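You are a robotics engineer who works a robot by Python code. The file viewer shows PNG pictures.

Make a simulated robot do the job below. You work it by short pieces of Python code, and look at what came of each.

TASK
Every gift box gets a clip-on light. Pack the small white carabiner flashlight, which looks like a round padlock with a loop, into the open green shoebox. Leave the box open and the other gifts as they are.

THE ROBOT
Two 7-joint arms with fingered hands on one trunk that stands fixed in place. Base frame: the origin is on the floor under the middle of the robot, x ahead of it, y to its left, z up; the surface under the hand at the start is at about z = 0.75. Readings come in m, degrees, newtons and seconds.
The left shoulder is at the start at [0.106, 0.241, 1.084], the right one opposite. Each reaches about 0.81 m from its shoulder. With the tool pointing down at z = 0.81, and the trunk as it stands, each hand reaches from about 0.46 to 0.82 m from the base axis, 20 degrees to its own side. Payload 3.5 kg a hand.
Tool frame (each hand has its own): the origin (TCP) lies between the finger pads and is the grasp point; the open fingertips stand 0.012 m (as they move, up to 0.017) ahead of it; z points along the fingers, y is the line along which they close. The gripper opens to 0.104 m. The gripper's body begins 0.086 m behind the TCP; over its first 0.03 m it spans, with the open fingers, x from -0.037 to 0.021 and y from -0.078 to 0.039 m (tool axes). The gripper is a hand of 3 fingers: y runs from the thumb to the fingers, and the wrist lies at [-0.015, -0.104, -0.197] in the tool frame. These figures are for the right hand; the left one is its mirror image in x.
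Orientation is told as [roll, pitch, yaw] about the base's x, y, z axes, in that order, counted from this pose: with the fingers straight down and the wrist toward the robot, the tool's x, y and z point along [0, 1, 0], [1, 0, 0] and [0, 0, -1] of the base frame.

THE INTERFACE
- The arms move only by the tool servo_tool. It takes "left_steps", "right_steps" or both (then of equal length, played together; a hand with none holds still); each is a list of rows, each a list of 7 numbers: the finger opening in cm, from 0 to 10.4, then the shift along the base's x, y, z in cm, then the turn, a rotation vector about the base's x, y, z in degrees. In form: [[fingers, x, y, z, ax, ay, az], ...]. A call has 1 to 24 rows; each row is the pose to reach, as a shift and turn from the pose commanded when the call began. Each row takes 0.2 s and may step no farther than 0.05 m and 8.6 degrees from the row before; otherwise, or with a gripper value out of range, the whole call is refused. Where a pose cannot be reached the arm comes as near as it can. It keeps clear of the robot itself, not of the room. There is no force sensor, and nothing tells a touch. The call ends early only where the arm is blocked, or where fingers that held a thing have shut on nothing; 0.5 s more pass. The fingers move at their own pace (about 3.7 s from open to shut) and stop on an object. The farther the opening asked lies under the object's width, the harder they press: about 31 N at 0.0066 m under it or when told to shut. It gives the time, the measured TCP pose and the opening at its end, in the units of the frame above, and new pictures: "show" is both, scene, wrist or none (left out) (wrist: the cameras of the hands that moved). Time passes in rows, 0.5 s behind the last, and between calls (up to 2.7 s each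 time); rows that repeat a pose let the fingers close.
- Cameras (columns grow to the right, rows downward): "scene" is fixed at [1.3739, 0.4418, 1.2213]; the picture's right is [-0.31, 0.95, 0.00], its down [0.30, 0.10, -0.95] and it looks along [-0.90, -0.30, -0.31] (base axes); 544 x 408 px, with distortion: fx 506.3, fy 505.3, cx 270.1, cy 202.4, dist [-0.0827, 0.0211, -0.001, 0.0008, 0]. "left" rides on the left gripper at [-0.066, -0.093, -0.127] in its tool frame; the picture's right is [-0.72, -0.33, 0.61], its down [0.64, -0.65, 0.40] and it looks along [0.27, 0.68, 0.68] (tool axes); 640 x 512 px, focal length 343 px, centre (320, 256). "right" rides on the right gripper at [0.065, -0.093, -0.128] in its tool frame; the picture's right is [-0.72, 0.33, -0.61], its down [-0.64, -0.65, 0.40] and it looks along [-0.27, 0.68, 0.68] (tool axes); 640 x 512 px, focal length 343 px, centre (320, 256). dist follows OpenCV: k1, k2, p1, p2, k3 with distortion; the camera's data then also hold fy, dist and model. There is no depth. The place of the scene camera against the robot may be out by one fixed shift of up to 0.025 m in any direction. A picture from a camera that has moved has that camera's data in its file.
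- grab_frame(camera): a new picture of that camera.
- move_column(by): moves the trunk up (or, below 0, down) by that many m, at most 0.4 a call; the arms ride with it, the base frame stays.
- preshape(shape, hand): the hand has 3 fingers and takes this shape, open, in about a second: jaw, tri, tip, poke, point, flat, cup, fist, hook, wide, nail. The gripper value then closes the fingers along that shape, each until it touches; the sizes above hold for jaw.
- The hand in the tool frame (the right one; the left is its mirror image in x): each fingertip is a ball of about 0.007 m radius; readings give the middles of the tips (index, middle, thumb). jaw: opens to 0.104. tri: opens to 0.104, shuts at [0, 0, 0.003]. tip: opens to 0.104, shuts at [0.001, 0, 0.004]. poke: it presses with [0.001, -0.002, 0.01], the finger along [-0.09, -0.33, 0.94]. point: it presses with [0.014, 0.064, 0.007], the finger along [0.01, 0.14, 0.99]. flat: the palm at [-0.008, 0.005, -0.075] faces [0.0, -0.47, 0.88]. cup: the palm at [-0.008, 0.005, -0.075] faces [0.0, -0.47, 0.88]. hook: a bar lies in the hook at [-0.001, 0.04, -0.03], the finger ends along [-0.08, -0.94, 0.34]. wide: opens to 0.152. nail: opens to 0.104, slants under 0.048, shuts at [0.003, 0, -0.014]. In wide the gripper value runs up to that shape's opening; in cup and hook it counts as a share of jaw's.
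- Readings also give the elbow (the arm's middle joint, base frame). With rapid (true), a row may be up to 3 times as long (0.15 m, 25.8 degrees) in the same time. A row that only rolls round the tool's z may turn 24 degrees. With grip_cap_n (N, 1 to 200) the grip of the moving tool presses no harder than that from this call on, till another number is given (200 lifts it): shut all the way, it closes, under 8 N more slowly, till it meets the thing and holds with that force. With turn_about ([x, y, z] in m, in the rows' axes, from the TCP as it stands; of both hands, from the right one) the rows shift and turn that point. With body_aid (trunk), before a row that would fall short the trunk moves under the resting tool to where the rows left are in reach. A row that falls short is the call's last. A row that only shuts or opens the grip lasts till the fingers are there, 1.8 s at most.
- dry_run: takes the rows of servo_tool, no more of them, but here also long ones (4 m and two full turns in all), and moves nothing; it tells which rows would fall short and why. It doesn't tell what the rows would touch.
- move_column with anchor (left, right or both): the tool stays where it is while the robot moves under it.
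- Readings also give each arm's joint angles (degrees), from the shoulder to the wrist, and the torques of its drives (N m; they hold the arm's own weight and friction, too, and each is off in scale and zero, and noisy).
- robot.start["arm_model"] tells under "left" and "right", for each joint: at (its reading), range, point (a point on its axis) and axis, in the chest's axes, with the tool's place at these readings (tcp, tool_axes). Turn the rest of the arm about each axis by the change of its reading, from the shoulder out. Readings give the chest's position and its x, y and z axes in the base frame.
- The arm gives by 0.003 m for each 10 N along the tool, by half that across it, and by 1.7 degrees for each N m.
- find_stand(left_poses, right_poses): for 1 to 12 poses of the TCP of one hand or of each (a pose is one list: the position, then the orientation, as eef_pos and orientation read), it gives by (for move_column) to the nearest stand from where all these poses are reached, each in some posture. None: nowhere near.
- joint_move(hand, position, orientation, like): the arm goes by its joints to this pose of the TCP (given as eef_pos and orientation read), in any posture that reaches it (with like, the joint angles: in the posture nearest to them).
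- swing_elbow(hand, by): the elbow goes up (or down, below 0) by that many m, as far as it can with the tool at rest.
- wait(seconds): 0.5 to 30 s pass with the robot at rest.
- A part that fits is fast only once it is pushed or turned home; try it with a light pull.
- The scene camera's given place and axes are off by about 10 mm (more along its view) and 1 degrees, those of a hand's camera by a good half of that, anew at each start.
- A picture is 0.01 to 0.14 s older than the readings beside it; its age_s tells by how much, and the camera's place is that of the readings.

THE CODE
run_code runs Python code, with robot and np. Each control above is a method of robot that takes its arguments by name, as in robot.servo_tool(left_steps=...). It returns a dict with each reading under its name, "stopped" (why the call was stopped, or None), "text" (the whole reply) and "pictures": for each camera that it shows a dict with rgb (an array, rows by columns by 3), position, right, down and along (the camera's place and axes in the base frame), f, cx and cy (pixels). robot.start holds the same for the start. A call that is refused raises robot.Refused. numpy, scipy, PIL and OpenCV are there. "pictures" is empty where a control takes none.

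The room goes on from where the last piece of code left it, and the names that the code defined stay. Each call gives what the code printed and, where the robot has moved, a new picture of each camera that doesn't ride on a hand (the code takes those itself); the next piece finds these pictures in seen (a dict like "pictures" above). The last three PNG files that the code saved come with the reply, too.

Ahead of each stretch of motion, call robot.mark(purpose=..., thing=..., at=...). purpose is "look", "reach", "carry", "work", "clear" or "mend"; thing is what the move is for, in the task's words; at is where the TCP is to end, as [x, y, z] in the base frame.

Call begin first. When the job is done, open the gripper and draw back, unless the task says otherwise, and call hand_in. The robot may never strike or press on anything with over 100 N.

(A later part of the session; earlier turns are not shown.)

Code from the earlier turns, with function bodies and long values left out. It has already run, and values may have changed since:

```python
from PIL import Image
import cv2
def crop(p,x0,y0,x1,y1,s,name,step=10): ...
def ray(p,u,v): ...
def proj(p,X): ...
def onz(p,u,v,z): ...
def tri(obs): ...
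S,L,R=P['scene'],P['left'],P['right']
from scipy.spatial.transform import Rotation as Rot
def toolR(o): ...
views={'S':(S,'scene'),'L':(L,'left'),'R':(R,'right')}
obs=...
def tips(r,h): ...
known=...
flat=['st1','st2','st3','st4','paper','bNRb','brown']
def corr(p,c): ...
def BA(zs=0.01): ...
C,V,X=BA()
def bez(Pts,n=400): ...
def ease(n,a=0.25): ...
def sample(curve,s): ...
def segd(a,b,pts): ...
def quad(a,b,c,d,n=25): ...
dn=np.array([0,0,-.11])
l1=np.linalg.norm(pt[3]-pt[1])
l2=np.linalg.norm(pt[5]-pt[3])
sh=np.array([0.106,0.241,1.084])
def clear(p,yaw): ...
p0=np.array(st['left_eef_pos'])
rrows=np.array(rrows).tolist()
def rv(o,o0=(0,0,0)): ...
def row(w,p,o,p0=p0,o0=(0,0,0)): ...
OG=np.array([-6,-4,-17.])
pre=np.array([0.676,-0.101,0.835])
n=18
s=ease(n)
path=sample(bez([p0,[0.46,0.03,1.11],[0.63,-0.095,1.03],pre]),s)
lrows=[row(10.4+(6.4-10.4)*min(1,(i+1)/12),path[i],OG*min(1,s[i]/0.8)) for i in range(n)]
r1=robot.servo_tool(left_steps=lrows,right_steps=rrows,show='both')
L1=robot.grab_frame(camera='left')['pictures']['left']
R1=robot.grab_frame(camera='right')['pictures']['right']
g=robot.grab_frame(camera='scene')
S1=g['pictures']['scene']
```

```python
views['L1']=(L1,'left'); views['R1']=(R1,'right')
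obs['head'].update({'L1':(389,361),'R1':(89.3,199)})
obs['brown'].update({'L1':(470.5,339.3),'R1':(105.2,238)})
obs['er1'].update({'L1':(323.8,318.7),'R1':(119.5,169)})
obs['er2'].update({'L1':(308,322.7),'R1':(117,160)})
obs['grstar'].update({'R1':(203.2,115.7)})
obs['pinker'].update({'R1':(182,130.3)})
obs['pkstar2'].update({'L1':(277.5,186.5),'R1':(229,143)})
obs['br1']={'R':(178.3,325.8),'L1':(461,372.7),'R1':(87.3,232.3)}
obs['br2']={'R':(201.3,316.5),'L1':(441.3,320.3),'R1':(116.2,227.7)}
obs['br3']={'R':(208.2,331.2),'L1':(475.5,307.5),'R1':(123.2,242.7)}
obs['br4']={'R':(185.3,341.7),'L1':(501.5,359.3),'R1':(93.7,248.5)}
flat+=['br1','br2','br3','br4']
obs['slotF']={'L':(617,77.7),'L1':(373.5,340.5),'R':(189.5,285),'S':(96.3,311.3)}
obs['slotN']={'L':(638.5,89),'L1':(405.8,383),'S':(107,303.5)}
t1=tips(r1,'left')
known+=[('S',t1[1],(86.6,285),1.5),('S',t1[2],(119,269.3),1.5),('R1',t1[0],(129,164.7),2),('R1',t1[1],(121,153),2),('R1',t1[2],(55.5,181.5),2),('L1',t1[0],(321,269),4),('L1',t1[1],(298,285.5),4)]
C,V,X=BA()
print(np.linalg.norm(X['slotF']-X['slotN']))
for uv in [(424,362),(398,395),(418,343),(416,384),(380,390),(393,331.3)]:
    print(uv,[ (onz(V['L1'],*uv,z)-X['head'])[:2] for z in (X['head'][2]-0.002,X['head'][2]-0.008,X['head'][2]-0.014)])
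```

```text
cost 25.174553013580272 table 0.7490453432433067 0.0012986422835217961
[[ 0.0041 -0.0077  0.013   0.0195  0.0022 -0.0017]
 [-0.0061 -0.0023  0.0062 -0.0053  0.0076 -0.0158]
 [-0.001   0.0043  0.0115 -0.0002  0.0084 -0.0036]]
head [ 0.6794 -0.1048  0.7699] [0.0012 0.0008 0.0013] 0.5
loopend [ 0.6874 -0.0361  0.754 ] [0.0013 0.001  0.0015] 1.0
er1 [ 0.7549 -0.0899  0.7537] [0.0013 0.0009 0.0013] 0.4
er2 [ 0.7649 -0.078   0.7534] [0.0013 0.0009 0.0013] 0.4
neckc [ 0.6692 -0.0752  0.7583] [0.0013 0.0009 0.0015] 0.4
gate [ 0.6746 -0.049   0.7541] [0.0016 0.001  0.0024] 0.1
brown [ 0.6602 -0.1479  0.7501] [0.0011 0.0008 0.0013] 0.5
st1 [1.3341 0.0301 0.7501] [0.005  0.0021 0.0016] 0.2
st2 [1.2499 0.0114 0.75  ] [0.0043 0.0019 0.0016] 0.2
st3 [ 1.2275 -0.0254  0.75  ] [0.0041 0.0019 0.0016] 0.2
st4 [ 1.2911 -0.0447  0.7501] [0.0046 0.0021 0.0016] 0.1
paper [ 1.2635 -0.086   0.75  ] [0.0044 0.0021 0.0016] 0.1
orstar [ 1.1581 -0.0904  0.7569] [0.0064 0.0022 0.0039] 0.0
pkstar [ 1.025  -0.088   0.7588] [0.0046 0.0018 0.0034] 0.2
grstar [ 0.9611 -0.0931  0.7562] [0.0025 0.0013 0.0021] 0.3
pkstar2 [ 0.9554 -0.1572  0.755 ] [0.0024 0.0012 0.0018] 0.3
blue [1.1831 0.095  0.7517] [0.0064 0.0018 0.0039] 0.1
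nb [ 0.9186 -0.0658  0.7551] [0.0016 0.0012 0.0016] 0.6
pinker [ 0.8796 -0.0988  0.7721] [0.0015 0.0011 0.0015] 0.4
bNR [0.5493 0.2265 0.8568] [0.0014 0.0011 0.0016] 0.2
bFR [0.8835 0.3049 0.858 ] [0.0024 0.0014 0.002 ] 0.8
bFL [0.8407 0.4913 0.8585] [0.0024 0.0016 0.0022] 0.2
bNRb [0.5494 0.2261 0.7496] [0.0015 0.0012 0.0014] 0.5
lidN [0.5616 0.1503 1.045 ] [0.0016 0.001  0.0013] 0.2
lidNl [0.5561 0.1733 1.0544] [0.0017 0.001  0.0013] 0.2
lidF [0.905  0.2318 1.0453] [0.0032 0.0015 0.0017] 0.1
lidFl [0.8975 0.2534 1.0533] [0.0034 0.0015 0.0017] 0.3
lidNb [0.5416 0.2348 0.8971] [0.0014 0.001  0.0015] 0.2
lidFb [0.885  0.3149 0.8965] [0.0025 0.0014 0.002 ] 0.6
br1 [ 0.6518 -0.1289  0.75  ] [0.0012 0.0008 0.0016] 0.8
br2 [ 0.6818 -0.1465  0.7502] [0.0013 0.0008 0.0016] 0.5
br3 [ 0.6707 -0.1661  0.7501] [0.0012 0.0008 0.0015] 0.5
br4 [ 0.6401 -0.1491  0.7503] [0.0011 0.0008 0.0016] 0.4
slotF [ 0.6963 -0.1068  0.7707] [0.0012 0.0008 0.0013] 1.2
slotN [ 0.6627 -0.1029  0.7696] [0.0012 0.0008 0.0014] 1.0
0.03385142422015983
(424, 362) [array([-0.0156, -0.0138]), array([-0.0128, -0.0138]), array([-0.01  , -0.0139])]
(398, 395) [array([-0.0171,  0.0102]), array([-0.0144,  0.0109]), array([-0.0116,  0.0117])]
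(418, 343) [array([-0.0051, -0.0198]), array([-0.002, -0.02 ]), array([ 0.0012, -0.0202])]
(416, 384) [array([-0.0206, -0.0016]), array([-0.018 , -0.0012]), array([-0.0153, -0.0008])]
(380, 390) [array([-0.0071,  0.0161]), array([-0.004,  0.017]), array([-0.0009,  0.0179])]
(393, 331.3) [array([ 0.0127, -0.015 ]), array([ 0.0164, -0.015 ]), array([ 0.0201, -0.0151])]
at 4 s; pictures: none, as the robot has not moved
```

```python
cur=np.array([0.6761,-0.101,0.8354])
G=np.array([0.679,-0.1063,0.7645])
rows=[]
for k,s_ in enumerate([0.15,0.45,0.75,0.93,1.0]):
    p=cur+(G-cur)*np.array([min(1,s_*1.5),min(1,s_*1.5),s_])
    rows.append(row(6.4-1.0*(k+1)/5,p,OG,cur,OG))
rows.append(row(0,G,OG,cur,OG))
print(robot.dry_run(left_steps=rows)['text'])
robot.mark(purpose='reach',thing='small white carabiner flashlight',at=G.tolist())
r2=robot.servo_tool(left_steps=rows,grip_cap_n=12,show='both')
print(r2['text'])
L2=r2['pictures']['left']; R2=robot.grab_frame(camera='right')['pictures']['right']
Image.fromarray(L2['rgb']).resize((1280,1024),Image.LANCZOS).save('a.png')
crop(R2,30,100,230,290,6,'b.png')
crop(r2['pictures']['scene'],55,245,165,350,9,'c.png')
```

```text
every row is in reach
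left fingertips at the last pose, as now bent (base frame): [[0.714, -0.124, 0.764], [0.719, -0.108, 0.763], [0.64, -0.095, 0.759]]
time: 7.3
left_eef_pos: [0.6774, -0.1059, 0.7646]
left_orientation: [-6.1, -3.9, -16.9]
left_width: 0.0302
left_shape: jaw
left_fingertips: [[-0.0066, 0.0211, 0.0039], [0.0109, 0.0211, 0.0033], [0.0002, -0.0255, 0.0025]]
left_joint angles: [87.0, -9.4, -86.9, 42.3, 49.1, -46.7, 49.1]
left_joint torques: [19.43, -1.12, 5.38, 0.61, -0.22, 0.41, 0.03]
left_elbow: [0.3891, 0.1642, 0.9995]
right_eef_pos: [0.5199, -0.2986, 1.0902]
right_orientation: [0.0, 0.0, 0.0]
right_width: 0.1037
right_shape: jaw
right_fingertips: [[0.0058, 0.0574, 0.0032], [-0.0115, 0.059, 0.0036], [0.0001, -0.0585, 0.0019]]
right_joint angles: [111.4, 60.0, -57.3, 110.7, 78.8, -101.0, 45.4]
right_joint torques: [9.44, -1.48, 4.72, -1.92, -0.15, 0.54, 0.04]
right_elbow: [0.2751, -0.4931, 1.121]
left joints allow a turn about the tool's z of: [20.0, -30.0]
trunk travel left (down, up): [-0.183, 0.571]
chest position: [0.0854, -0.0002, 1.0886]
chest axes: [[0.9707, 0.0, -0.2403], [0.0, 1.0, 0.0], [0.2403, 0.0, 0.9707]]
at 7 s; pictures: scene, a.png, b.png, c.png
```

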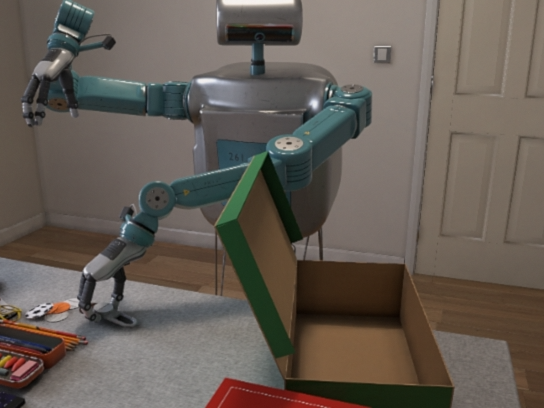

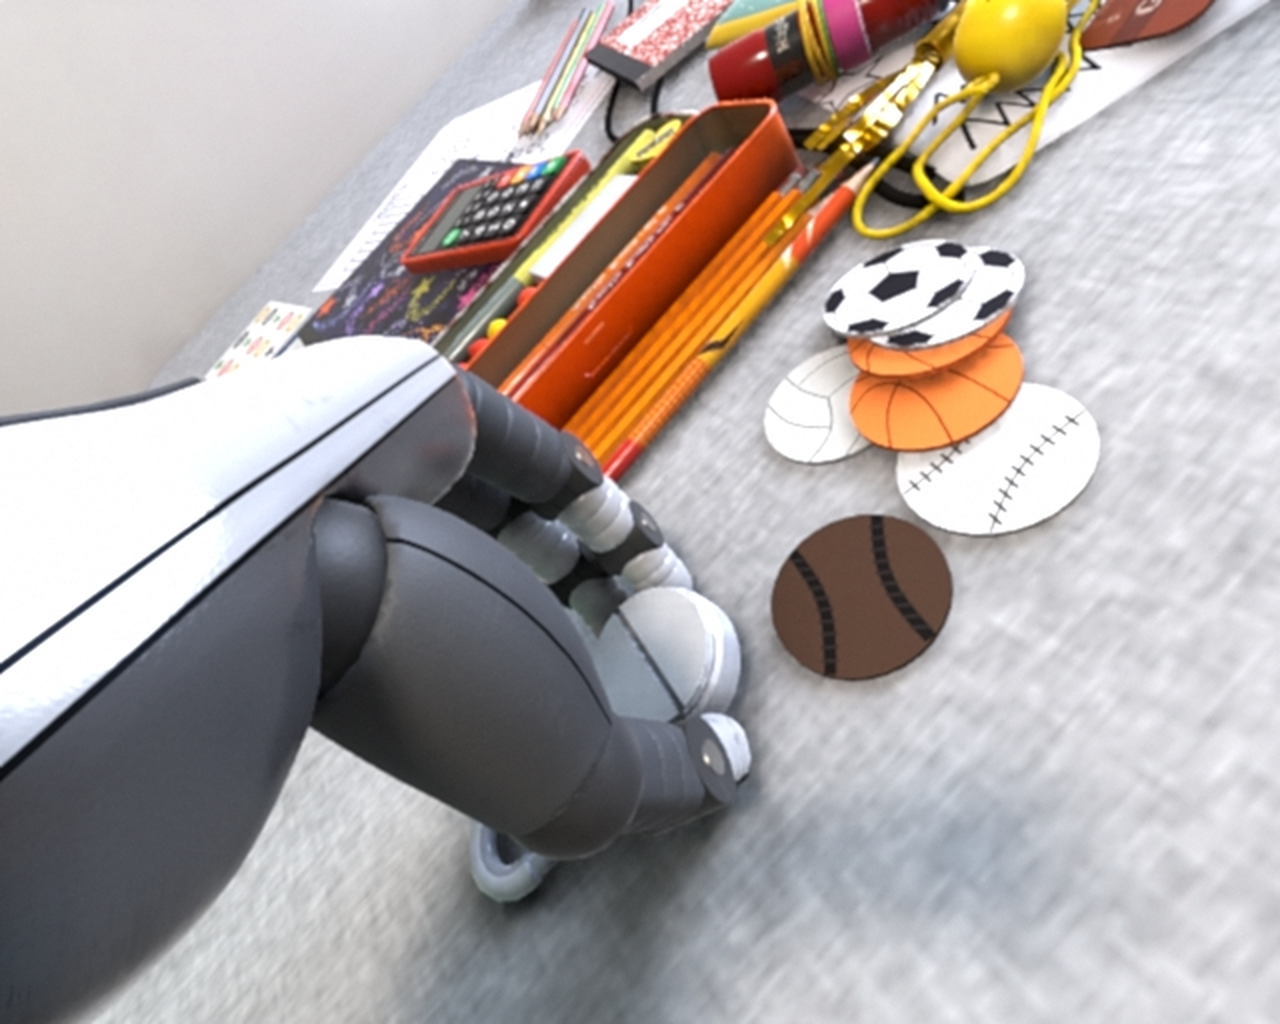

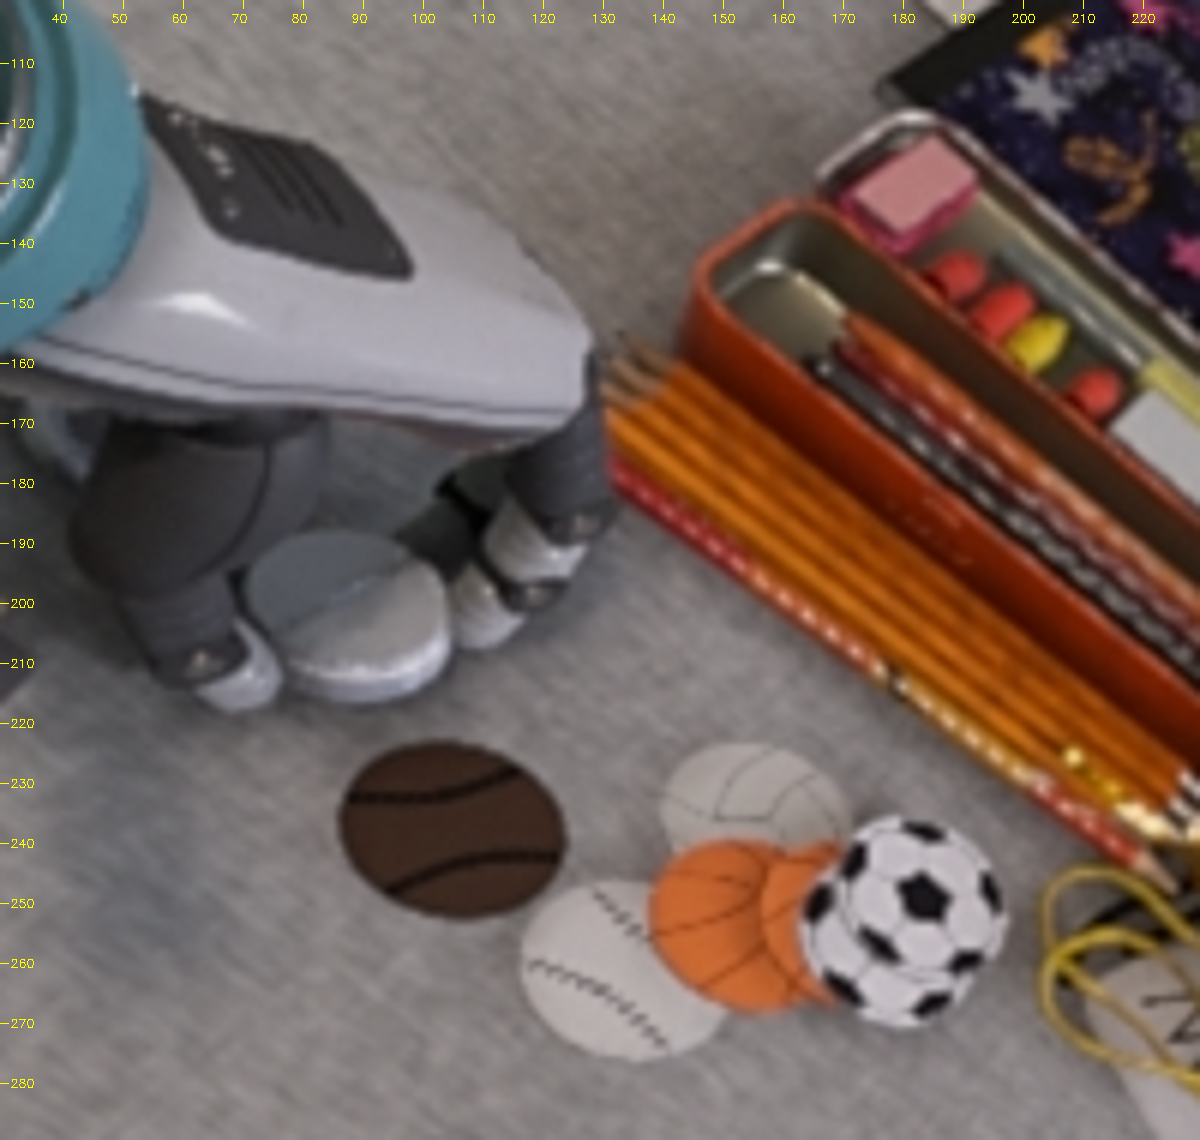

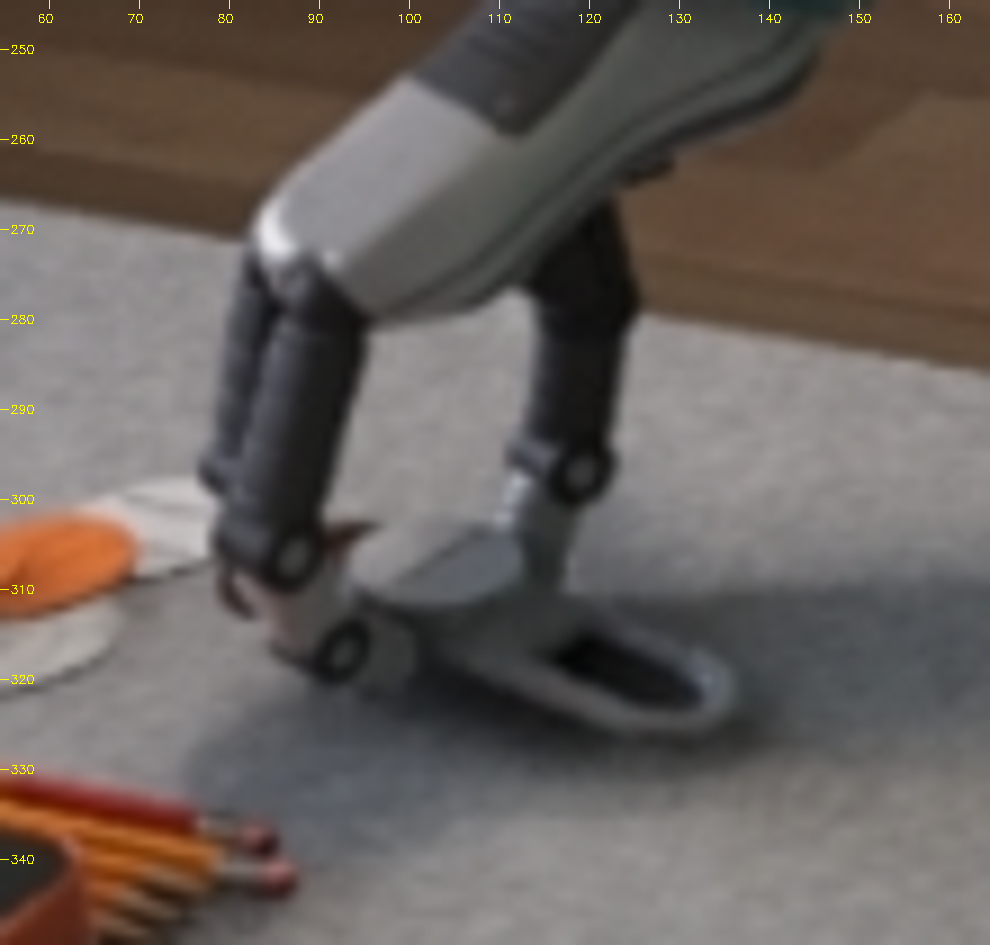

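```python
bNL=X['bNR']+X['bFL']-X['bFR']
lid=np.r_[quad(X['bNR'],X['bFR'],X['lidF'],X['lidN']),quad(X['lidN'],X['lidF'],X['lidFl'],X['lidNl']),quad(X['lidN'],X['lidNl'],X['lidNb'],X['bNR'])]
cs=[X['bNR'],X['bFR'],X['bFL'],bNL]
walls=np.concatenate([quad(cs[i],cs[(i+1)%4],cs[(i+1)%4]+dn,cs[i]+dn) for i in range(4)])
boxpts=np.r_[lid,walls]
loop_t=toolR(OG).T@(np.array([0.688,-0.032,0.754])-G)
def clear(p,o):
    Rm=toolR(o); w=p+Rm@[0.015,-0.104,-0.197]; cam=p+Rm@[-0.066,-0.093,-0.127]
    d=np.linalg.norm(w-sh); u=(w-sh)/d; a=(l1**2-l2**2+d*d)/(2*d); h=np.sqrt(max(l1**2-a*a,0))
    side=np.cross([0,0,1],u); side/=np.linalg.norm(side); up=np.cross(u,side)
    fa=min(segd(sh+a*u+h*(np.cos(s)*side+np.sin(s)*up),w,boxpts) for s in np.radians([-45,-20,0,20]))
    return np.round([d,fa,segd(p+Rm@[0,0.03,0.01],p+Rm@[0,0.035,-0.09],boxpts),segd(p+Rm@[0,-0.03,0.01],p+Rm@[0,-0.05,-0.09],boxpts),segd(cam,w,boxpts),segd(p,p+Rm@loop_t,boxpts)],3)
LIFT=np.array([0.672,-0.102,0.84])
PL=np.array([0.703,0.337,0.768]); ABV=np.array([0.695,0.337,0.85])
MID=np.array([0.50,0.15,1.095])
curve=np.r_[bez([LIFT,[0.63,-0.09,1.0],[0.50,0.0,1.095],MID]),bez([MID,[0.50,0.30,1.095],[0.66,0.335,1.02],ABV])[1:]]
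cpath=sample(curve,ease(24,0.2))
print(np.linalg.norm(np.diff(np.r_[[LIFT],cpath],axis=0),axis=1))
for p in list(cpath)+[PL]: print(p,clear(p,OG))
print(robot.dry_run(left_steps=[row(0,p,OG,G,OG) for p in [LIFT]+list(cpath[1:-1])+[PL]])['text'])
robot.mark(purpose='carry',thing='small white carabiner flashlight',at=PL.tolist())
rows=[row(0,G+(LIFT-G)*np.array([s_**2,s_**2,s_]),OG,G,OG) for s_ in [0.1,0.33,0.68,1.0]]
r3=robot.servo_tool(left_steps=rows,show='both')
print(r3['text'])
Image.fromarray(r3['pictures']['left']['rgb']).resize((1280,1024),Image.LANCZOS).save('a.png')
crop(r3['pictures']['scene'],55,225,165,350,9,'c.png')
```

```text
[0.008  0.017  0.026  0.035  0.0423 0.0431 0.0431 0.0431 0.043  0.043
 0.043  0.043  0.043  0.0429 0.0429 0.043  0.043  0.043  0.0431 0.0422
 0.0347 0.0258 0.0168 0.0078]
[ 0.6699 -0.1014  0.8477] [0.54  0.103 0.296 0.258 0.184 0.263]
[ 0.6649 -0.0996  0.8639] [0.533 0.102 0.288 0.249 0.182 0.255]
[ 0.6562 -0.0957  0.8881] [0.523 0.104 0.275 0.236 0.18  0.24 ]
[ 0.6423 -0.0882  0.9193] [0.507 0.107 0.259 0.219 0.182 0.219]
[ 0.623  -0.0756  0.9548] [0.487 0.115 0.24  0.201 0.189 0.19 ]
[ 0.6014 -0.0585  0.9879] [0.465 0.126 0.221 0.186 0.201 0.157]
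[ 0.5787 -0.037   1.0175] [0.443 0.132 0.198 0.172 0.216 0.122]
[ 0.5562 -0.0107  1.0431] [0.42  0.142 0.171 0.154 0.232 0.088]
[0.5354 0.0204 1.0643] [0.398 0.156 0.14  0.134 0.245 0.059]
[0.5179 0.0563 1.0803] [0.378 0.177 0.108 0.115 0.251 0.047]
[0.5057 0.0963 1.0906] [0.363 0.204 0.079 0.102 0.25  0.049]
[0.5002 0.1387 1.0948] [0.354 0.235 0.057 0.093 0.244 0.062]
[0.5025 0.1816 1.0937] [0.354 0.251 0.04  0.088 0.235 0.067]
[0.5148 0.2223 1.0871] [0.364 0.262 0.048 0.092 0.223 0.072]
[0.5362 0.257  1.0738] [0.382 0.269 0.071 0.099 0.207 0.087]
[0.5633 0.284  1.0541] [0.404 0.268 0.09  0.107 0.188 0.104]
[0.5922 0.3037 1.029 ] [0.427 0.26  0.105 0.116 0.168 0.12 ]
[0.6203 0.3175 0.9995] [0.449 0.245 0.103 0.126 0.151 0.121]
[0.6458 0.3268 0.9661] [0.469 0.226 0.093 0.12  0.14  0.108]
[0.667  0.3325 0.93  ] [0.487 0.203 0.08  0.107 0.13  0.076]
[0.681  0.3353 0.8983] [0.5   0.183 0.068 0.094 0.123 0.054]
[0.6891 0.3365 0.8739] [0.509 0.167 0.06  0.089 0.117 0.046]
[0.6933 0.3369 0.8576] [0.514 0.156 0.059 0.089 0.113 0.047]
[0.695 0.337 0.85 ] [0.516 0.151 0.058 0.088 0.111 0.047]
[0.703 0.337 0.768] [0.538 0.092 0.056 0.082 0.071 0.049]
every row is in reach
left fingertips at the last pose, as now bent (base frame): [[0.721, 0.324, 0.767], [0.726, 0.341, 0.765], [0.68, 0.343, 0.764]]
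time: 8.6
left_eef_pos: [0.6715, -0.1021, 0.8405]
left_orientation: [-6.1, -4.0, -16.9]
left_width: 0.0295
left_shape: jaw
left_fingertips: [[-0.0066, 0.0211, 0.0039], [0.0109, 0.0211, 0.0037], [0.0002, -0.0255, 0.0025]]
left_joint angles: [94.5, -4.2, -85.3, 54.9, 52.4, -56.2, 52.3]
left_joint torques: [20.48, -0.58, 7.06, 0.3, -0.24, 0.38, 0.0]
left_elbow: [0.4021, 0.1894, 1.0417]
right_eef_pos: [0.52, -0.2987, 1.09]
right_orientation: [0.0, 0.0, 0.0]
right_width: 0.1037
right_shape: jaw
right_fingertips: [[0.0058, 0.0574, 0.0032], [-0.0115, 0.059, 0.0036], [0.0001, -0.0585, 0.0019]]
right_joint angles: [111.3, 60.0, -57.4, 110.7, 78.7, -101.0, 45.5]
right_joint torques: [9.74, -1.94, 5.75, -1.62, -0.19, 0.42, -0.05]
right_elbow: [0.2751, -0.4931, 1.121]
left joints allow a turn about the tool's z of: [40.0, -40.0]
trunk travel left (down, up): [-0.183, 0.571]
chest position: [0.0853, -0.0003, 1.089]
chest axes: [[0.9708, 0.0, -0.2399], [0.0, 1.0, 0.0001], [0.2399, -0.0001, 0.9708]]
at 9 s; pictures: scene, a.png, c.png
```

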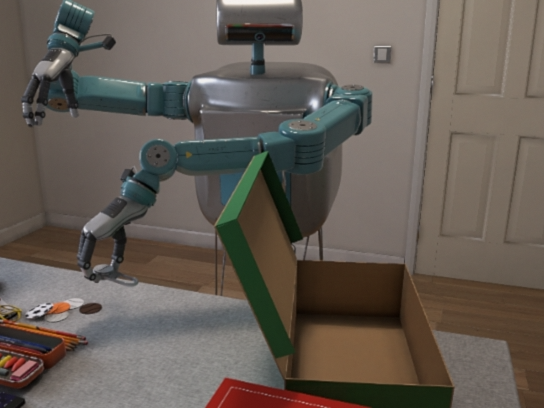

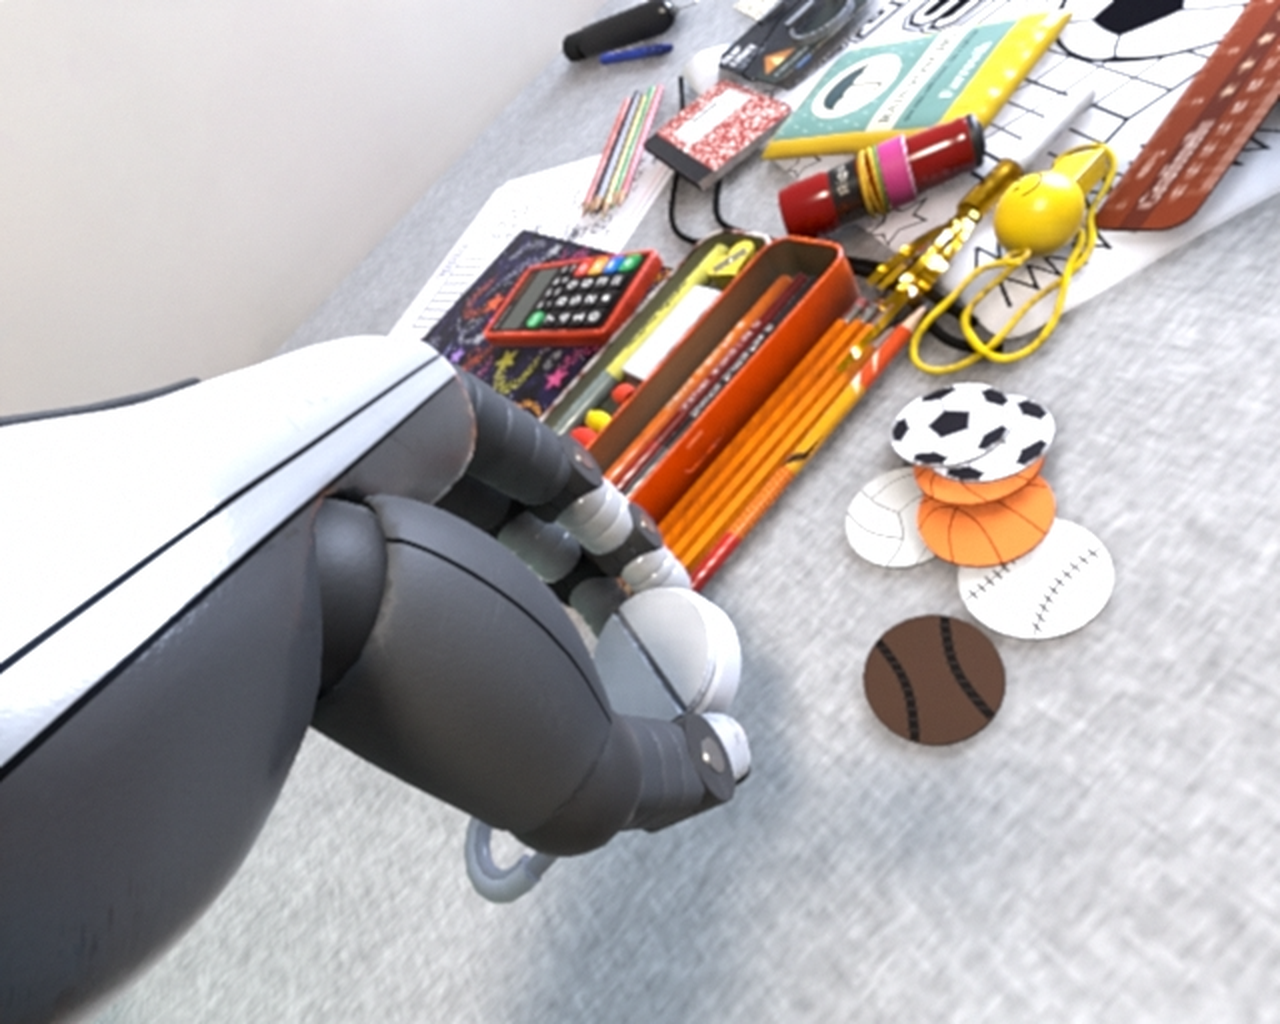

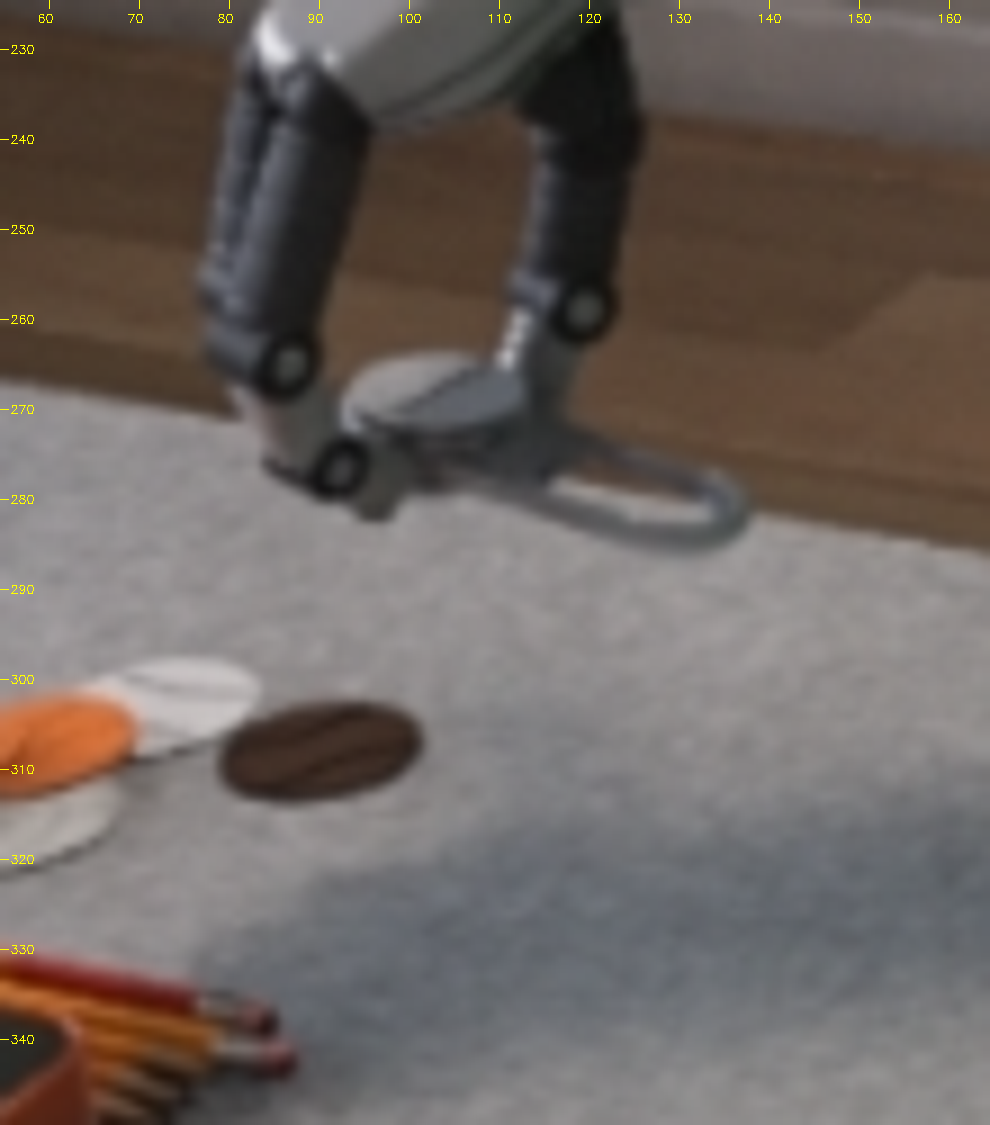

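```python
MID=np.array([0.485,0.15,1.10])
curve=np.r_[bez([LIFT,[0.63,-0.095,1.0],[0.485,-0.01,1.10],MID]),bez([MID,[0.485,0.31,1.10],[0.66,0.335,1.02],ABV])[1:]]
cpath=sample(curve,ease(24,0.2))
print(np.linalg.norm(np.diff(np.r_[[LIFT],cpath],axis=0),axis=1).max(), np.min([clear(p,OG) for p in cpath],0))
rows=[row(0,p,OG,LIFT,OG) for p in cpath]
d=robot.dry_run(left_steps=rows)['text']; print(d)
if d.startswith('every row'):
    robot.mark(purpose='carry',thing='small white carabiner flashlight',at=PL.tolist())
    r4=robot.servo_tool(left_steps=rows,show='both')
    print(r4['text'])
    L4=corr(robot.grab_frame(camera='left')['pictures']['left'],C[1])
    a=np.array(Image.fromarray(L4['rgb']).resize((1280,1024),Image.LANCZOS))
    for q in [X['bFR'],X['bFL'],X['bNR'],np.r_[X['bFR'][:2],0.752],np.r_[X['bNR'][:2],0.752],X['lidFb'],np.r_[PL[:2],0.752]]:
        u=proj(L4,q)*2+0.5; cv2.circle(a,(int(u[0]),int(u[1])),5,(255,0,255),2)
    Image.fromarray(a).save('a.png')
    crop(r4['pictures']['scene'],205,120,490,408,4,'c.png',step=20)
```

```text
0.04446622837972118 [0.345 0.103 0.054 0.088 0.111 0.046]
every row is in reach
left fingertips at the last pose, as now bent (base frame): [[0.713, 0.324, 0.849], [0.718, 0.341, 0.848], [0.672, 0.343, 0.846]]
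time: 13.8
left_eef_pos: [0.6948, 0.3365, 0.8498]
left_orientation: [-6.1, -3.9, -16.9]
left_width: 0.0291
left_shape: jaw
left_fingertips: [[-0.0066, 0.0211, 0.0039], [0.0109, 0.0211, 0.0037], [0.0002, -0.0255, 0.0025]]
left_joint angles: [85.0, 48.6, -65.7, 66.6, 82.5, -53.3, -2.5]
left_joint torques: [17.81, 1.88, 7.75, 0.97, 0.14, 0.53, 0.07]
left_elbow: [0.3163, 0.4497, 1.0217]
right_eef_pos: [0.52, -0.2986, 1.0901]
right_orientation: [0.0, 0.0, 0.0]
right_width: 0.1037
right_shape: jaw
right_fingertips: [[0.0058, 0.0574, 0.0032], [-0.0115, 0.059, 0.0036], [0.0001, -0.0585, 0.0019]]
right_joint angles: [111.2, 60.0, -57.4, 110.7, 78.7, -100.9, 45.5]
right_joint torques: [9.26, -1.77, 5.19, -1.5, -0.17, 0.51, 0.0]
right_elbow: [0.2751, -0.4931, 1.121]
left joints allow a turn about the tool's z of: [30.0, -110.0]
trunk travel left (down, up): [-0.183, 0.571]
chest position: [0.0867, 0.0012, 1.0904]
chest axes: [[0.971, 0.0, -0.2392], [0.0, 1.0, 0.0], [0.2392, 0.0, 0.971]]
at 14 s; pictures: scene, a.png, c.png
```

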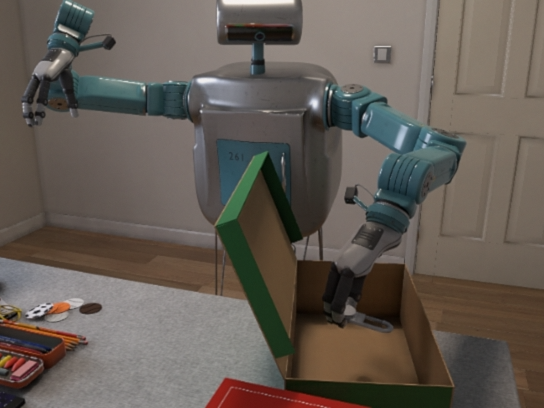

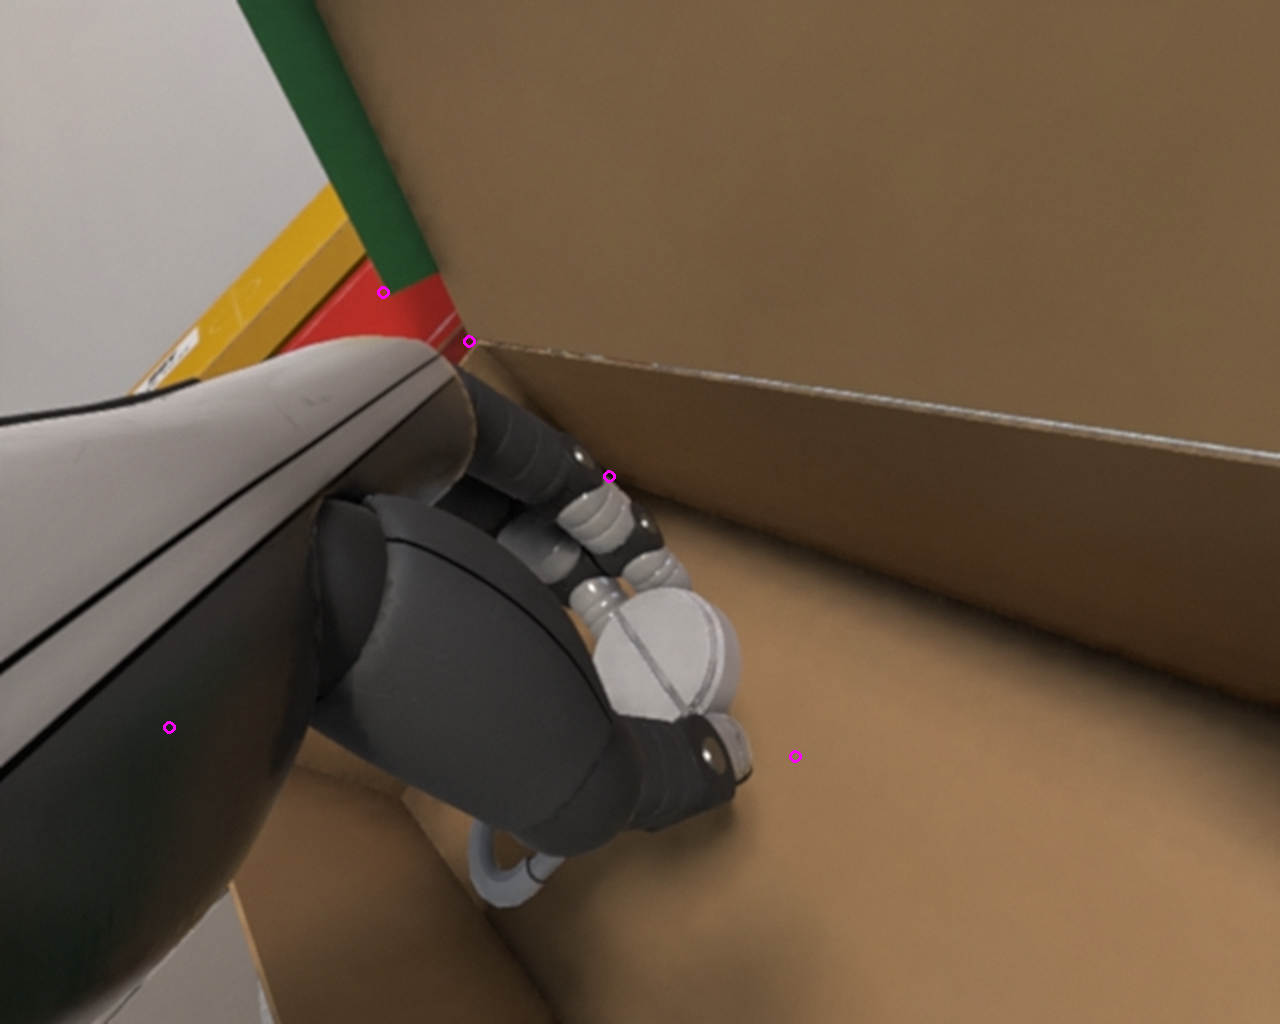

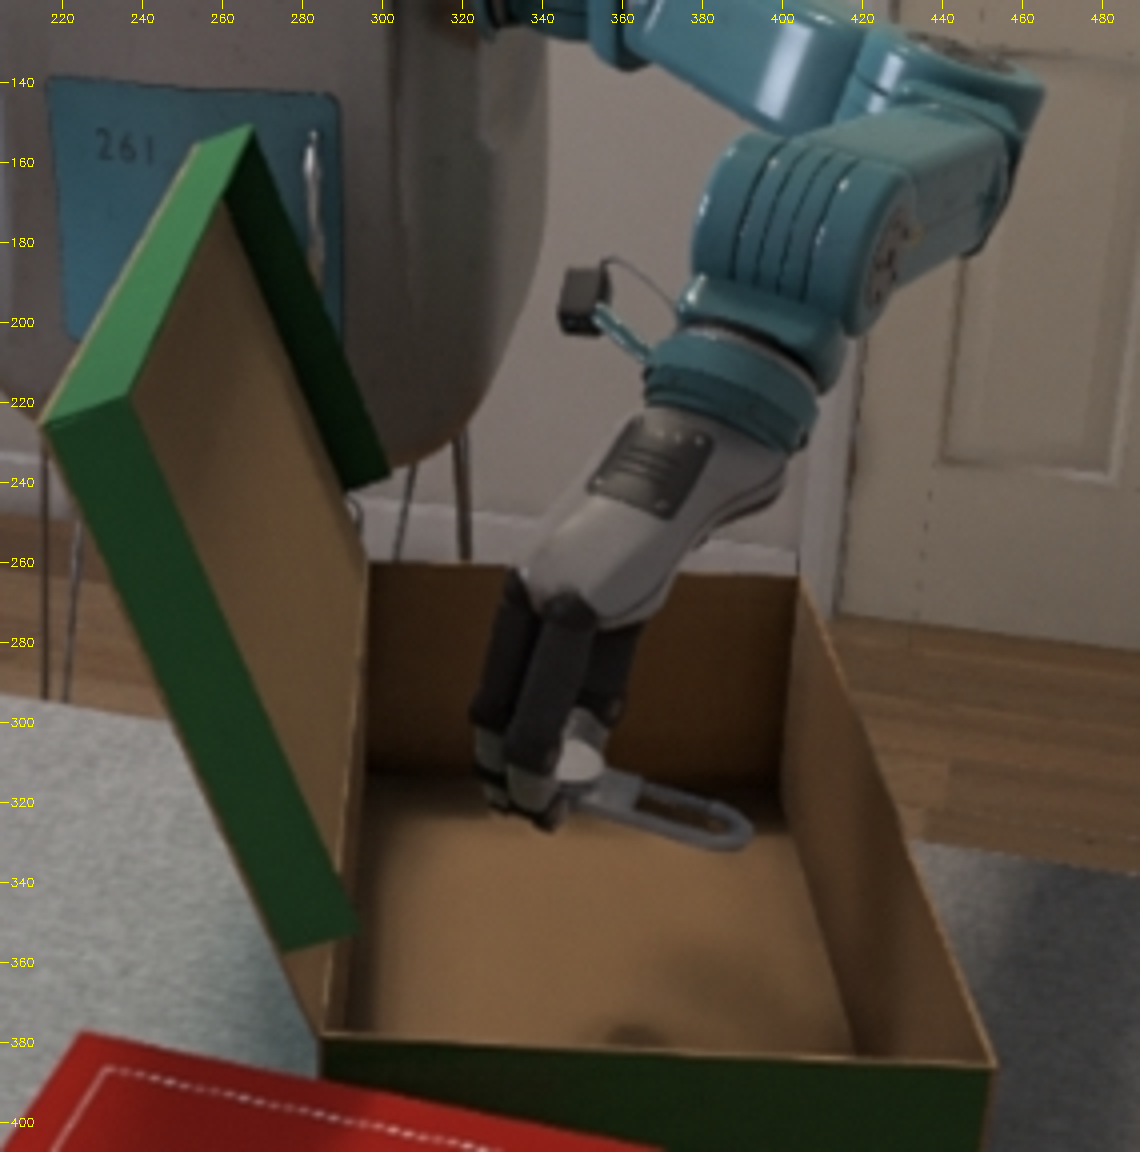

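```python
PL=np.array([0.703,0.337,0.7672])
robot.mark(purpose='carry',thing='small white carabiner flashlight',at=PL.tolist())
rows=[row(0,ABV+(PL-ABV)*np.array([min(1,1.3*s_),1,s_]),OG,ABV,OG) for s_ in [0.13,0.4,0.68,0.87,0.96,1.0]]
r5=robot.servo_tool(left_steps=rows,show='both')
print(r5['text'])
Image.fromarray(r5['pictures']['left']['rgb']).resize((1280,1024),Image.LANCZOS).save('a.png')
crop(r5['pictures']['scene'],280,220,470,408,6,'c.png',step=20)
```

```text
time: 15.3
left_eef_pos: [0.7019, 0.3366, 0.7679]
left_orientation: [-6.2, -3.9, -17.0]
left_width: 0.0291
left_shape: jaw
left_fingertips: [[-0.0066, 0.0211, 0.0039], [0.0109, 0.0211, 0.0037], [0.0002, -0.0255, 0.0025]]
left_joint angles: [77.0, 43.2, -64.5, 57.0, 83.5, -45.1, -10.5]
left_joint torques: [18.25, 2.37, 7.29, 1.3, 0.21, 0.53, 0.04]
left_elbow: [0.3215, 0.4278, 0.9902]
right_eef_pos: [0.52, -0.2985, 1.0902]
right_orientation: [0.0, 0.0, 0.0]
right_width: 0.1037
right_shape: jaw
right_fingertips: [[0.0058, 0.0574, 0.0032], [-0.0115, 0.059, 0.0036], [0.0001, -0.0585, 0.0019]]
right_joint angles: [111.2, 60.0, -57.4, 110.7, 78.7, -100.9, 45.5]
right_joint torques: [9.06, -1.19, 5.62, -1.55, -0.11, 0.52, 0.0]
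right_elbow: [0.2751, -0.4931, 1.121]
left joints allow a turn about the tool's z of: [20.0, -100.0]
trunk travel left (down, up): [-0.183, 0.571]
chest position: [0.0866, 0.0012, 1.0904]
chest axes: [[0.971, 0.0, -0.2392], [0.0, 1.0, 0.0], [0.2392, 0.0, 0.971]]
at 15 s; pictures: scene, a.png, c.png
```

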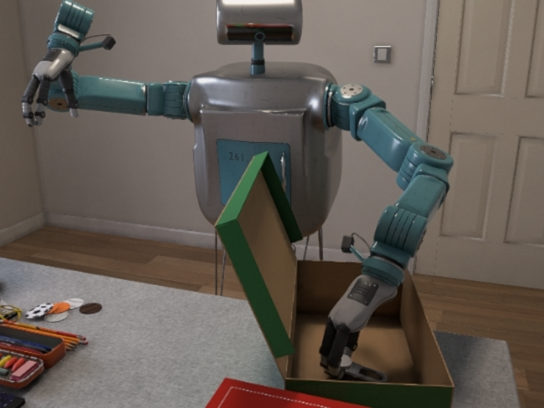

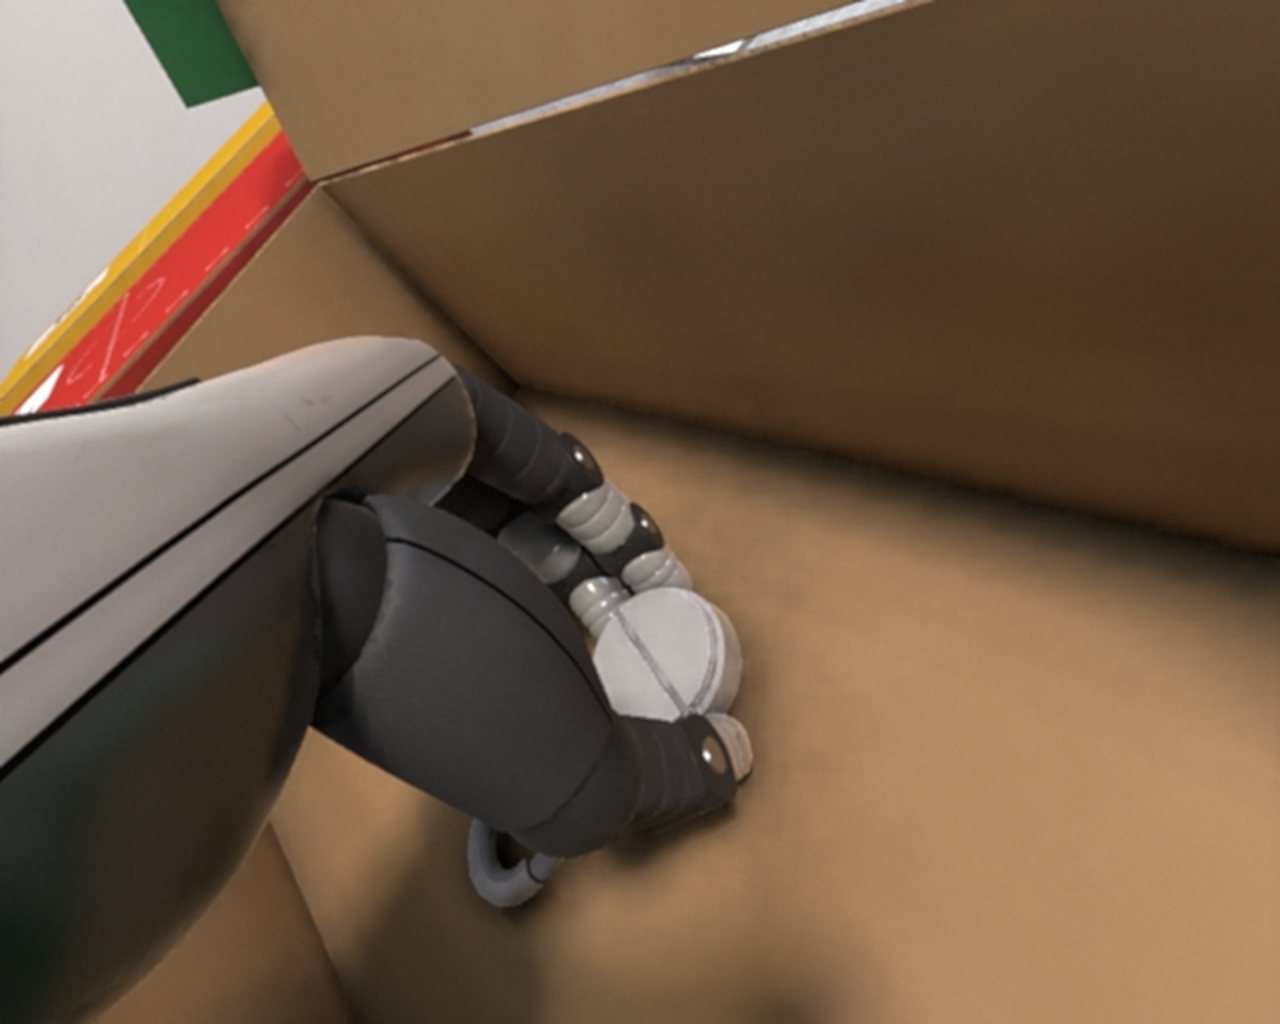

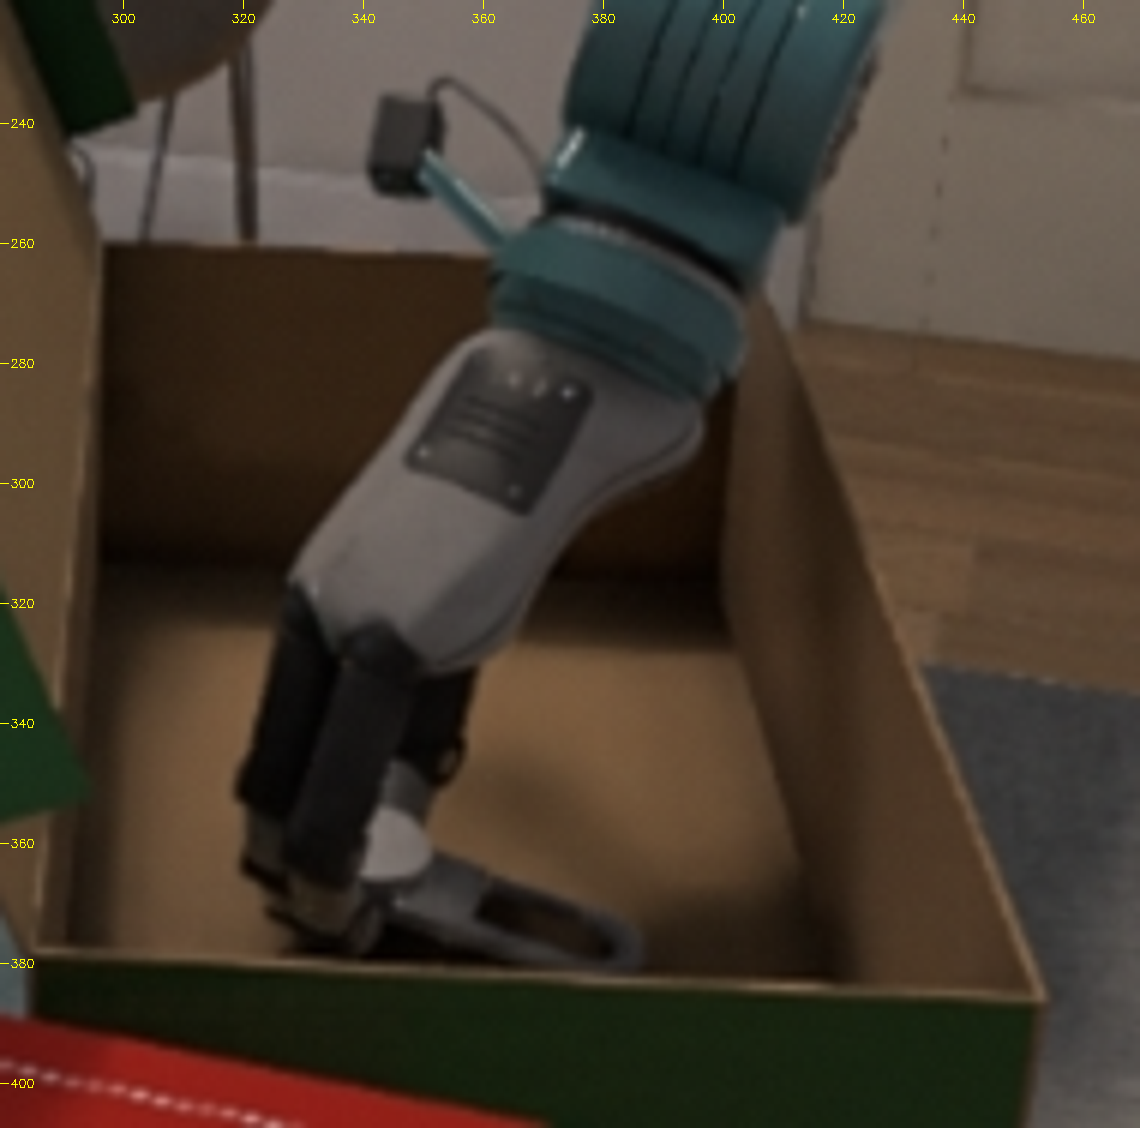

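```python
END=np.array([0.55,0.36,1.05])
n=12
wp=sample(bez([PL,[0.70,0.337,0.90],[0.65,0.35,0.99],END]),ease(n,0.3))
rows=[row(5.6,PL,OG,PL,OG)]+[row(5.6+4.8*np.clip((i-3)/8,0,1),p,OG,PL,OG) for i,p in enumerate(wp)]
print(np.linalg.norm(np.diff(np.r_[[PL],wp],axis=0),axis=1).max(), np.min([clear(p,OG) for p in wp],0))
d=robot.dry_run(left_steps=rows)['text']; print(d)
if d.startswith('every row'):
    robot.mark(purpose='clear',thing='small white carabiner flashlight',at=END.tolist())
    r6=robot.servo_tool(left_steps=rows,show='both')
    print(r6['text'])
    Image.fromarray(r6['pictures']['left']['rgb']).resize((1280,1024),Image.LANCZOS).save('a.png')
    S6=robot.grab_frame(camera='scene')['pictures']['scene']
    Image.fromarray(np.vstack([S['rgb'][140:],S6['rgb'][140:]])).resize((1360,1340),Image.LANCZOS).save('b.png')
    Image.fromarray(robot.grab_frame(camera='right')['pictures']['right']['rgb']).resize((1280,1024),Image.LANCZOS).save('c.png')
```

```text
0.03778596178219954 [0.419 0.098 0.056 0.082 0.075 0.044]
every row is in reach
left fingertips at the last pose, as now bent (base frame): [[0.568, 0.347, 1.049], [0.573, 0.364, 1.048], [0.527, 0.366, 1.046]]
time: 19.3
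left_eef_pos: [0.549, 0.3596, 1.0519]
left_orientation: [-6.1, -4.0, -16.8]
left_width: 0.1028
left_shape: jaw
left_fingertips: [[-0.0061, 0.0564, 0.0033], [0.0114, 0.059, 0.0045], [0.0005, -0.0595, 0.0027]]
left_joint angles: [100.5, 71.5, -55.8, 99.7, 91.2, -79.5, 13.6]
left_joint torques: [12.41, 0.45, 8.04, -0.59, 0.12, 0.42, -0.01]
left_elbow: [0.2263, 0.5181, 1.0924]
right_eef_pos: [0.5198, -0.2986, 1.0902]
right_orientation: [0.0, 0.0, 0.0]
right_width: 0.1037
right_shape: jaw
right_fingertips: [[0.0058, 0.0574, 0.0032], [-0.0115, 0.059, 0.0036], [0.0001, -0.0585, 0.0019]]
right_joint angles: [111.3, 60.0, -57.3, 110.7, 78.7, -100.9, 45.5]
right_joint torques: [9.54, -1.69, 5.37, -1.67, -0.16, 0.53, -0.03]
right_elbow: [0.2751, -0.4931, 1.121]
left joints allow a turn about the tool's z of: [80.0, -150.0]
trunk travel left (down, up): [-0.183, 0.571]
chest position: [0.0866, 0.0012, 1.0901]
chest axes: [[0.9709, 0.0, -0.2394], [0.0, 1.0, 0.0], [0.2394, 0.0, 0.9709]]
at 19 s; pictures: scene, a.png, b.png, c.png
```

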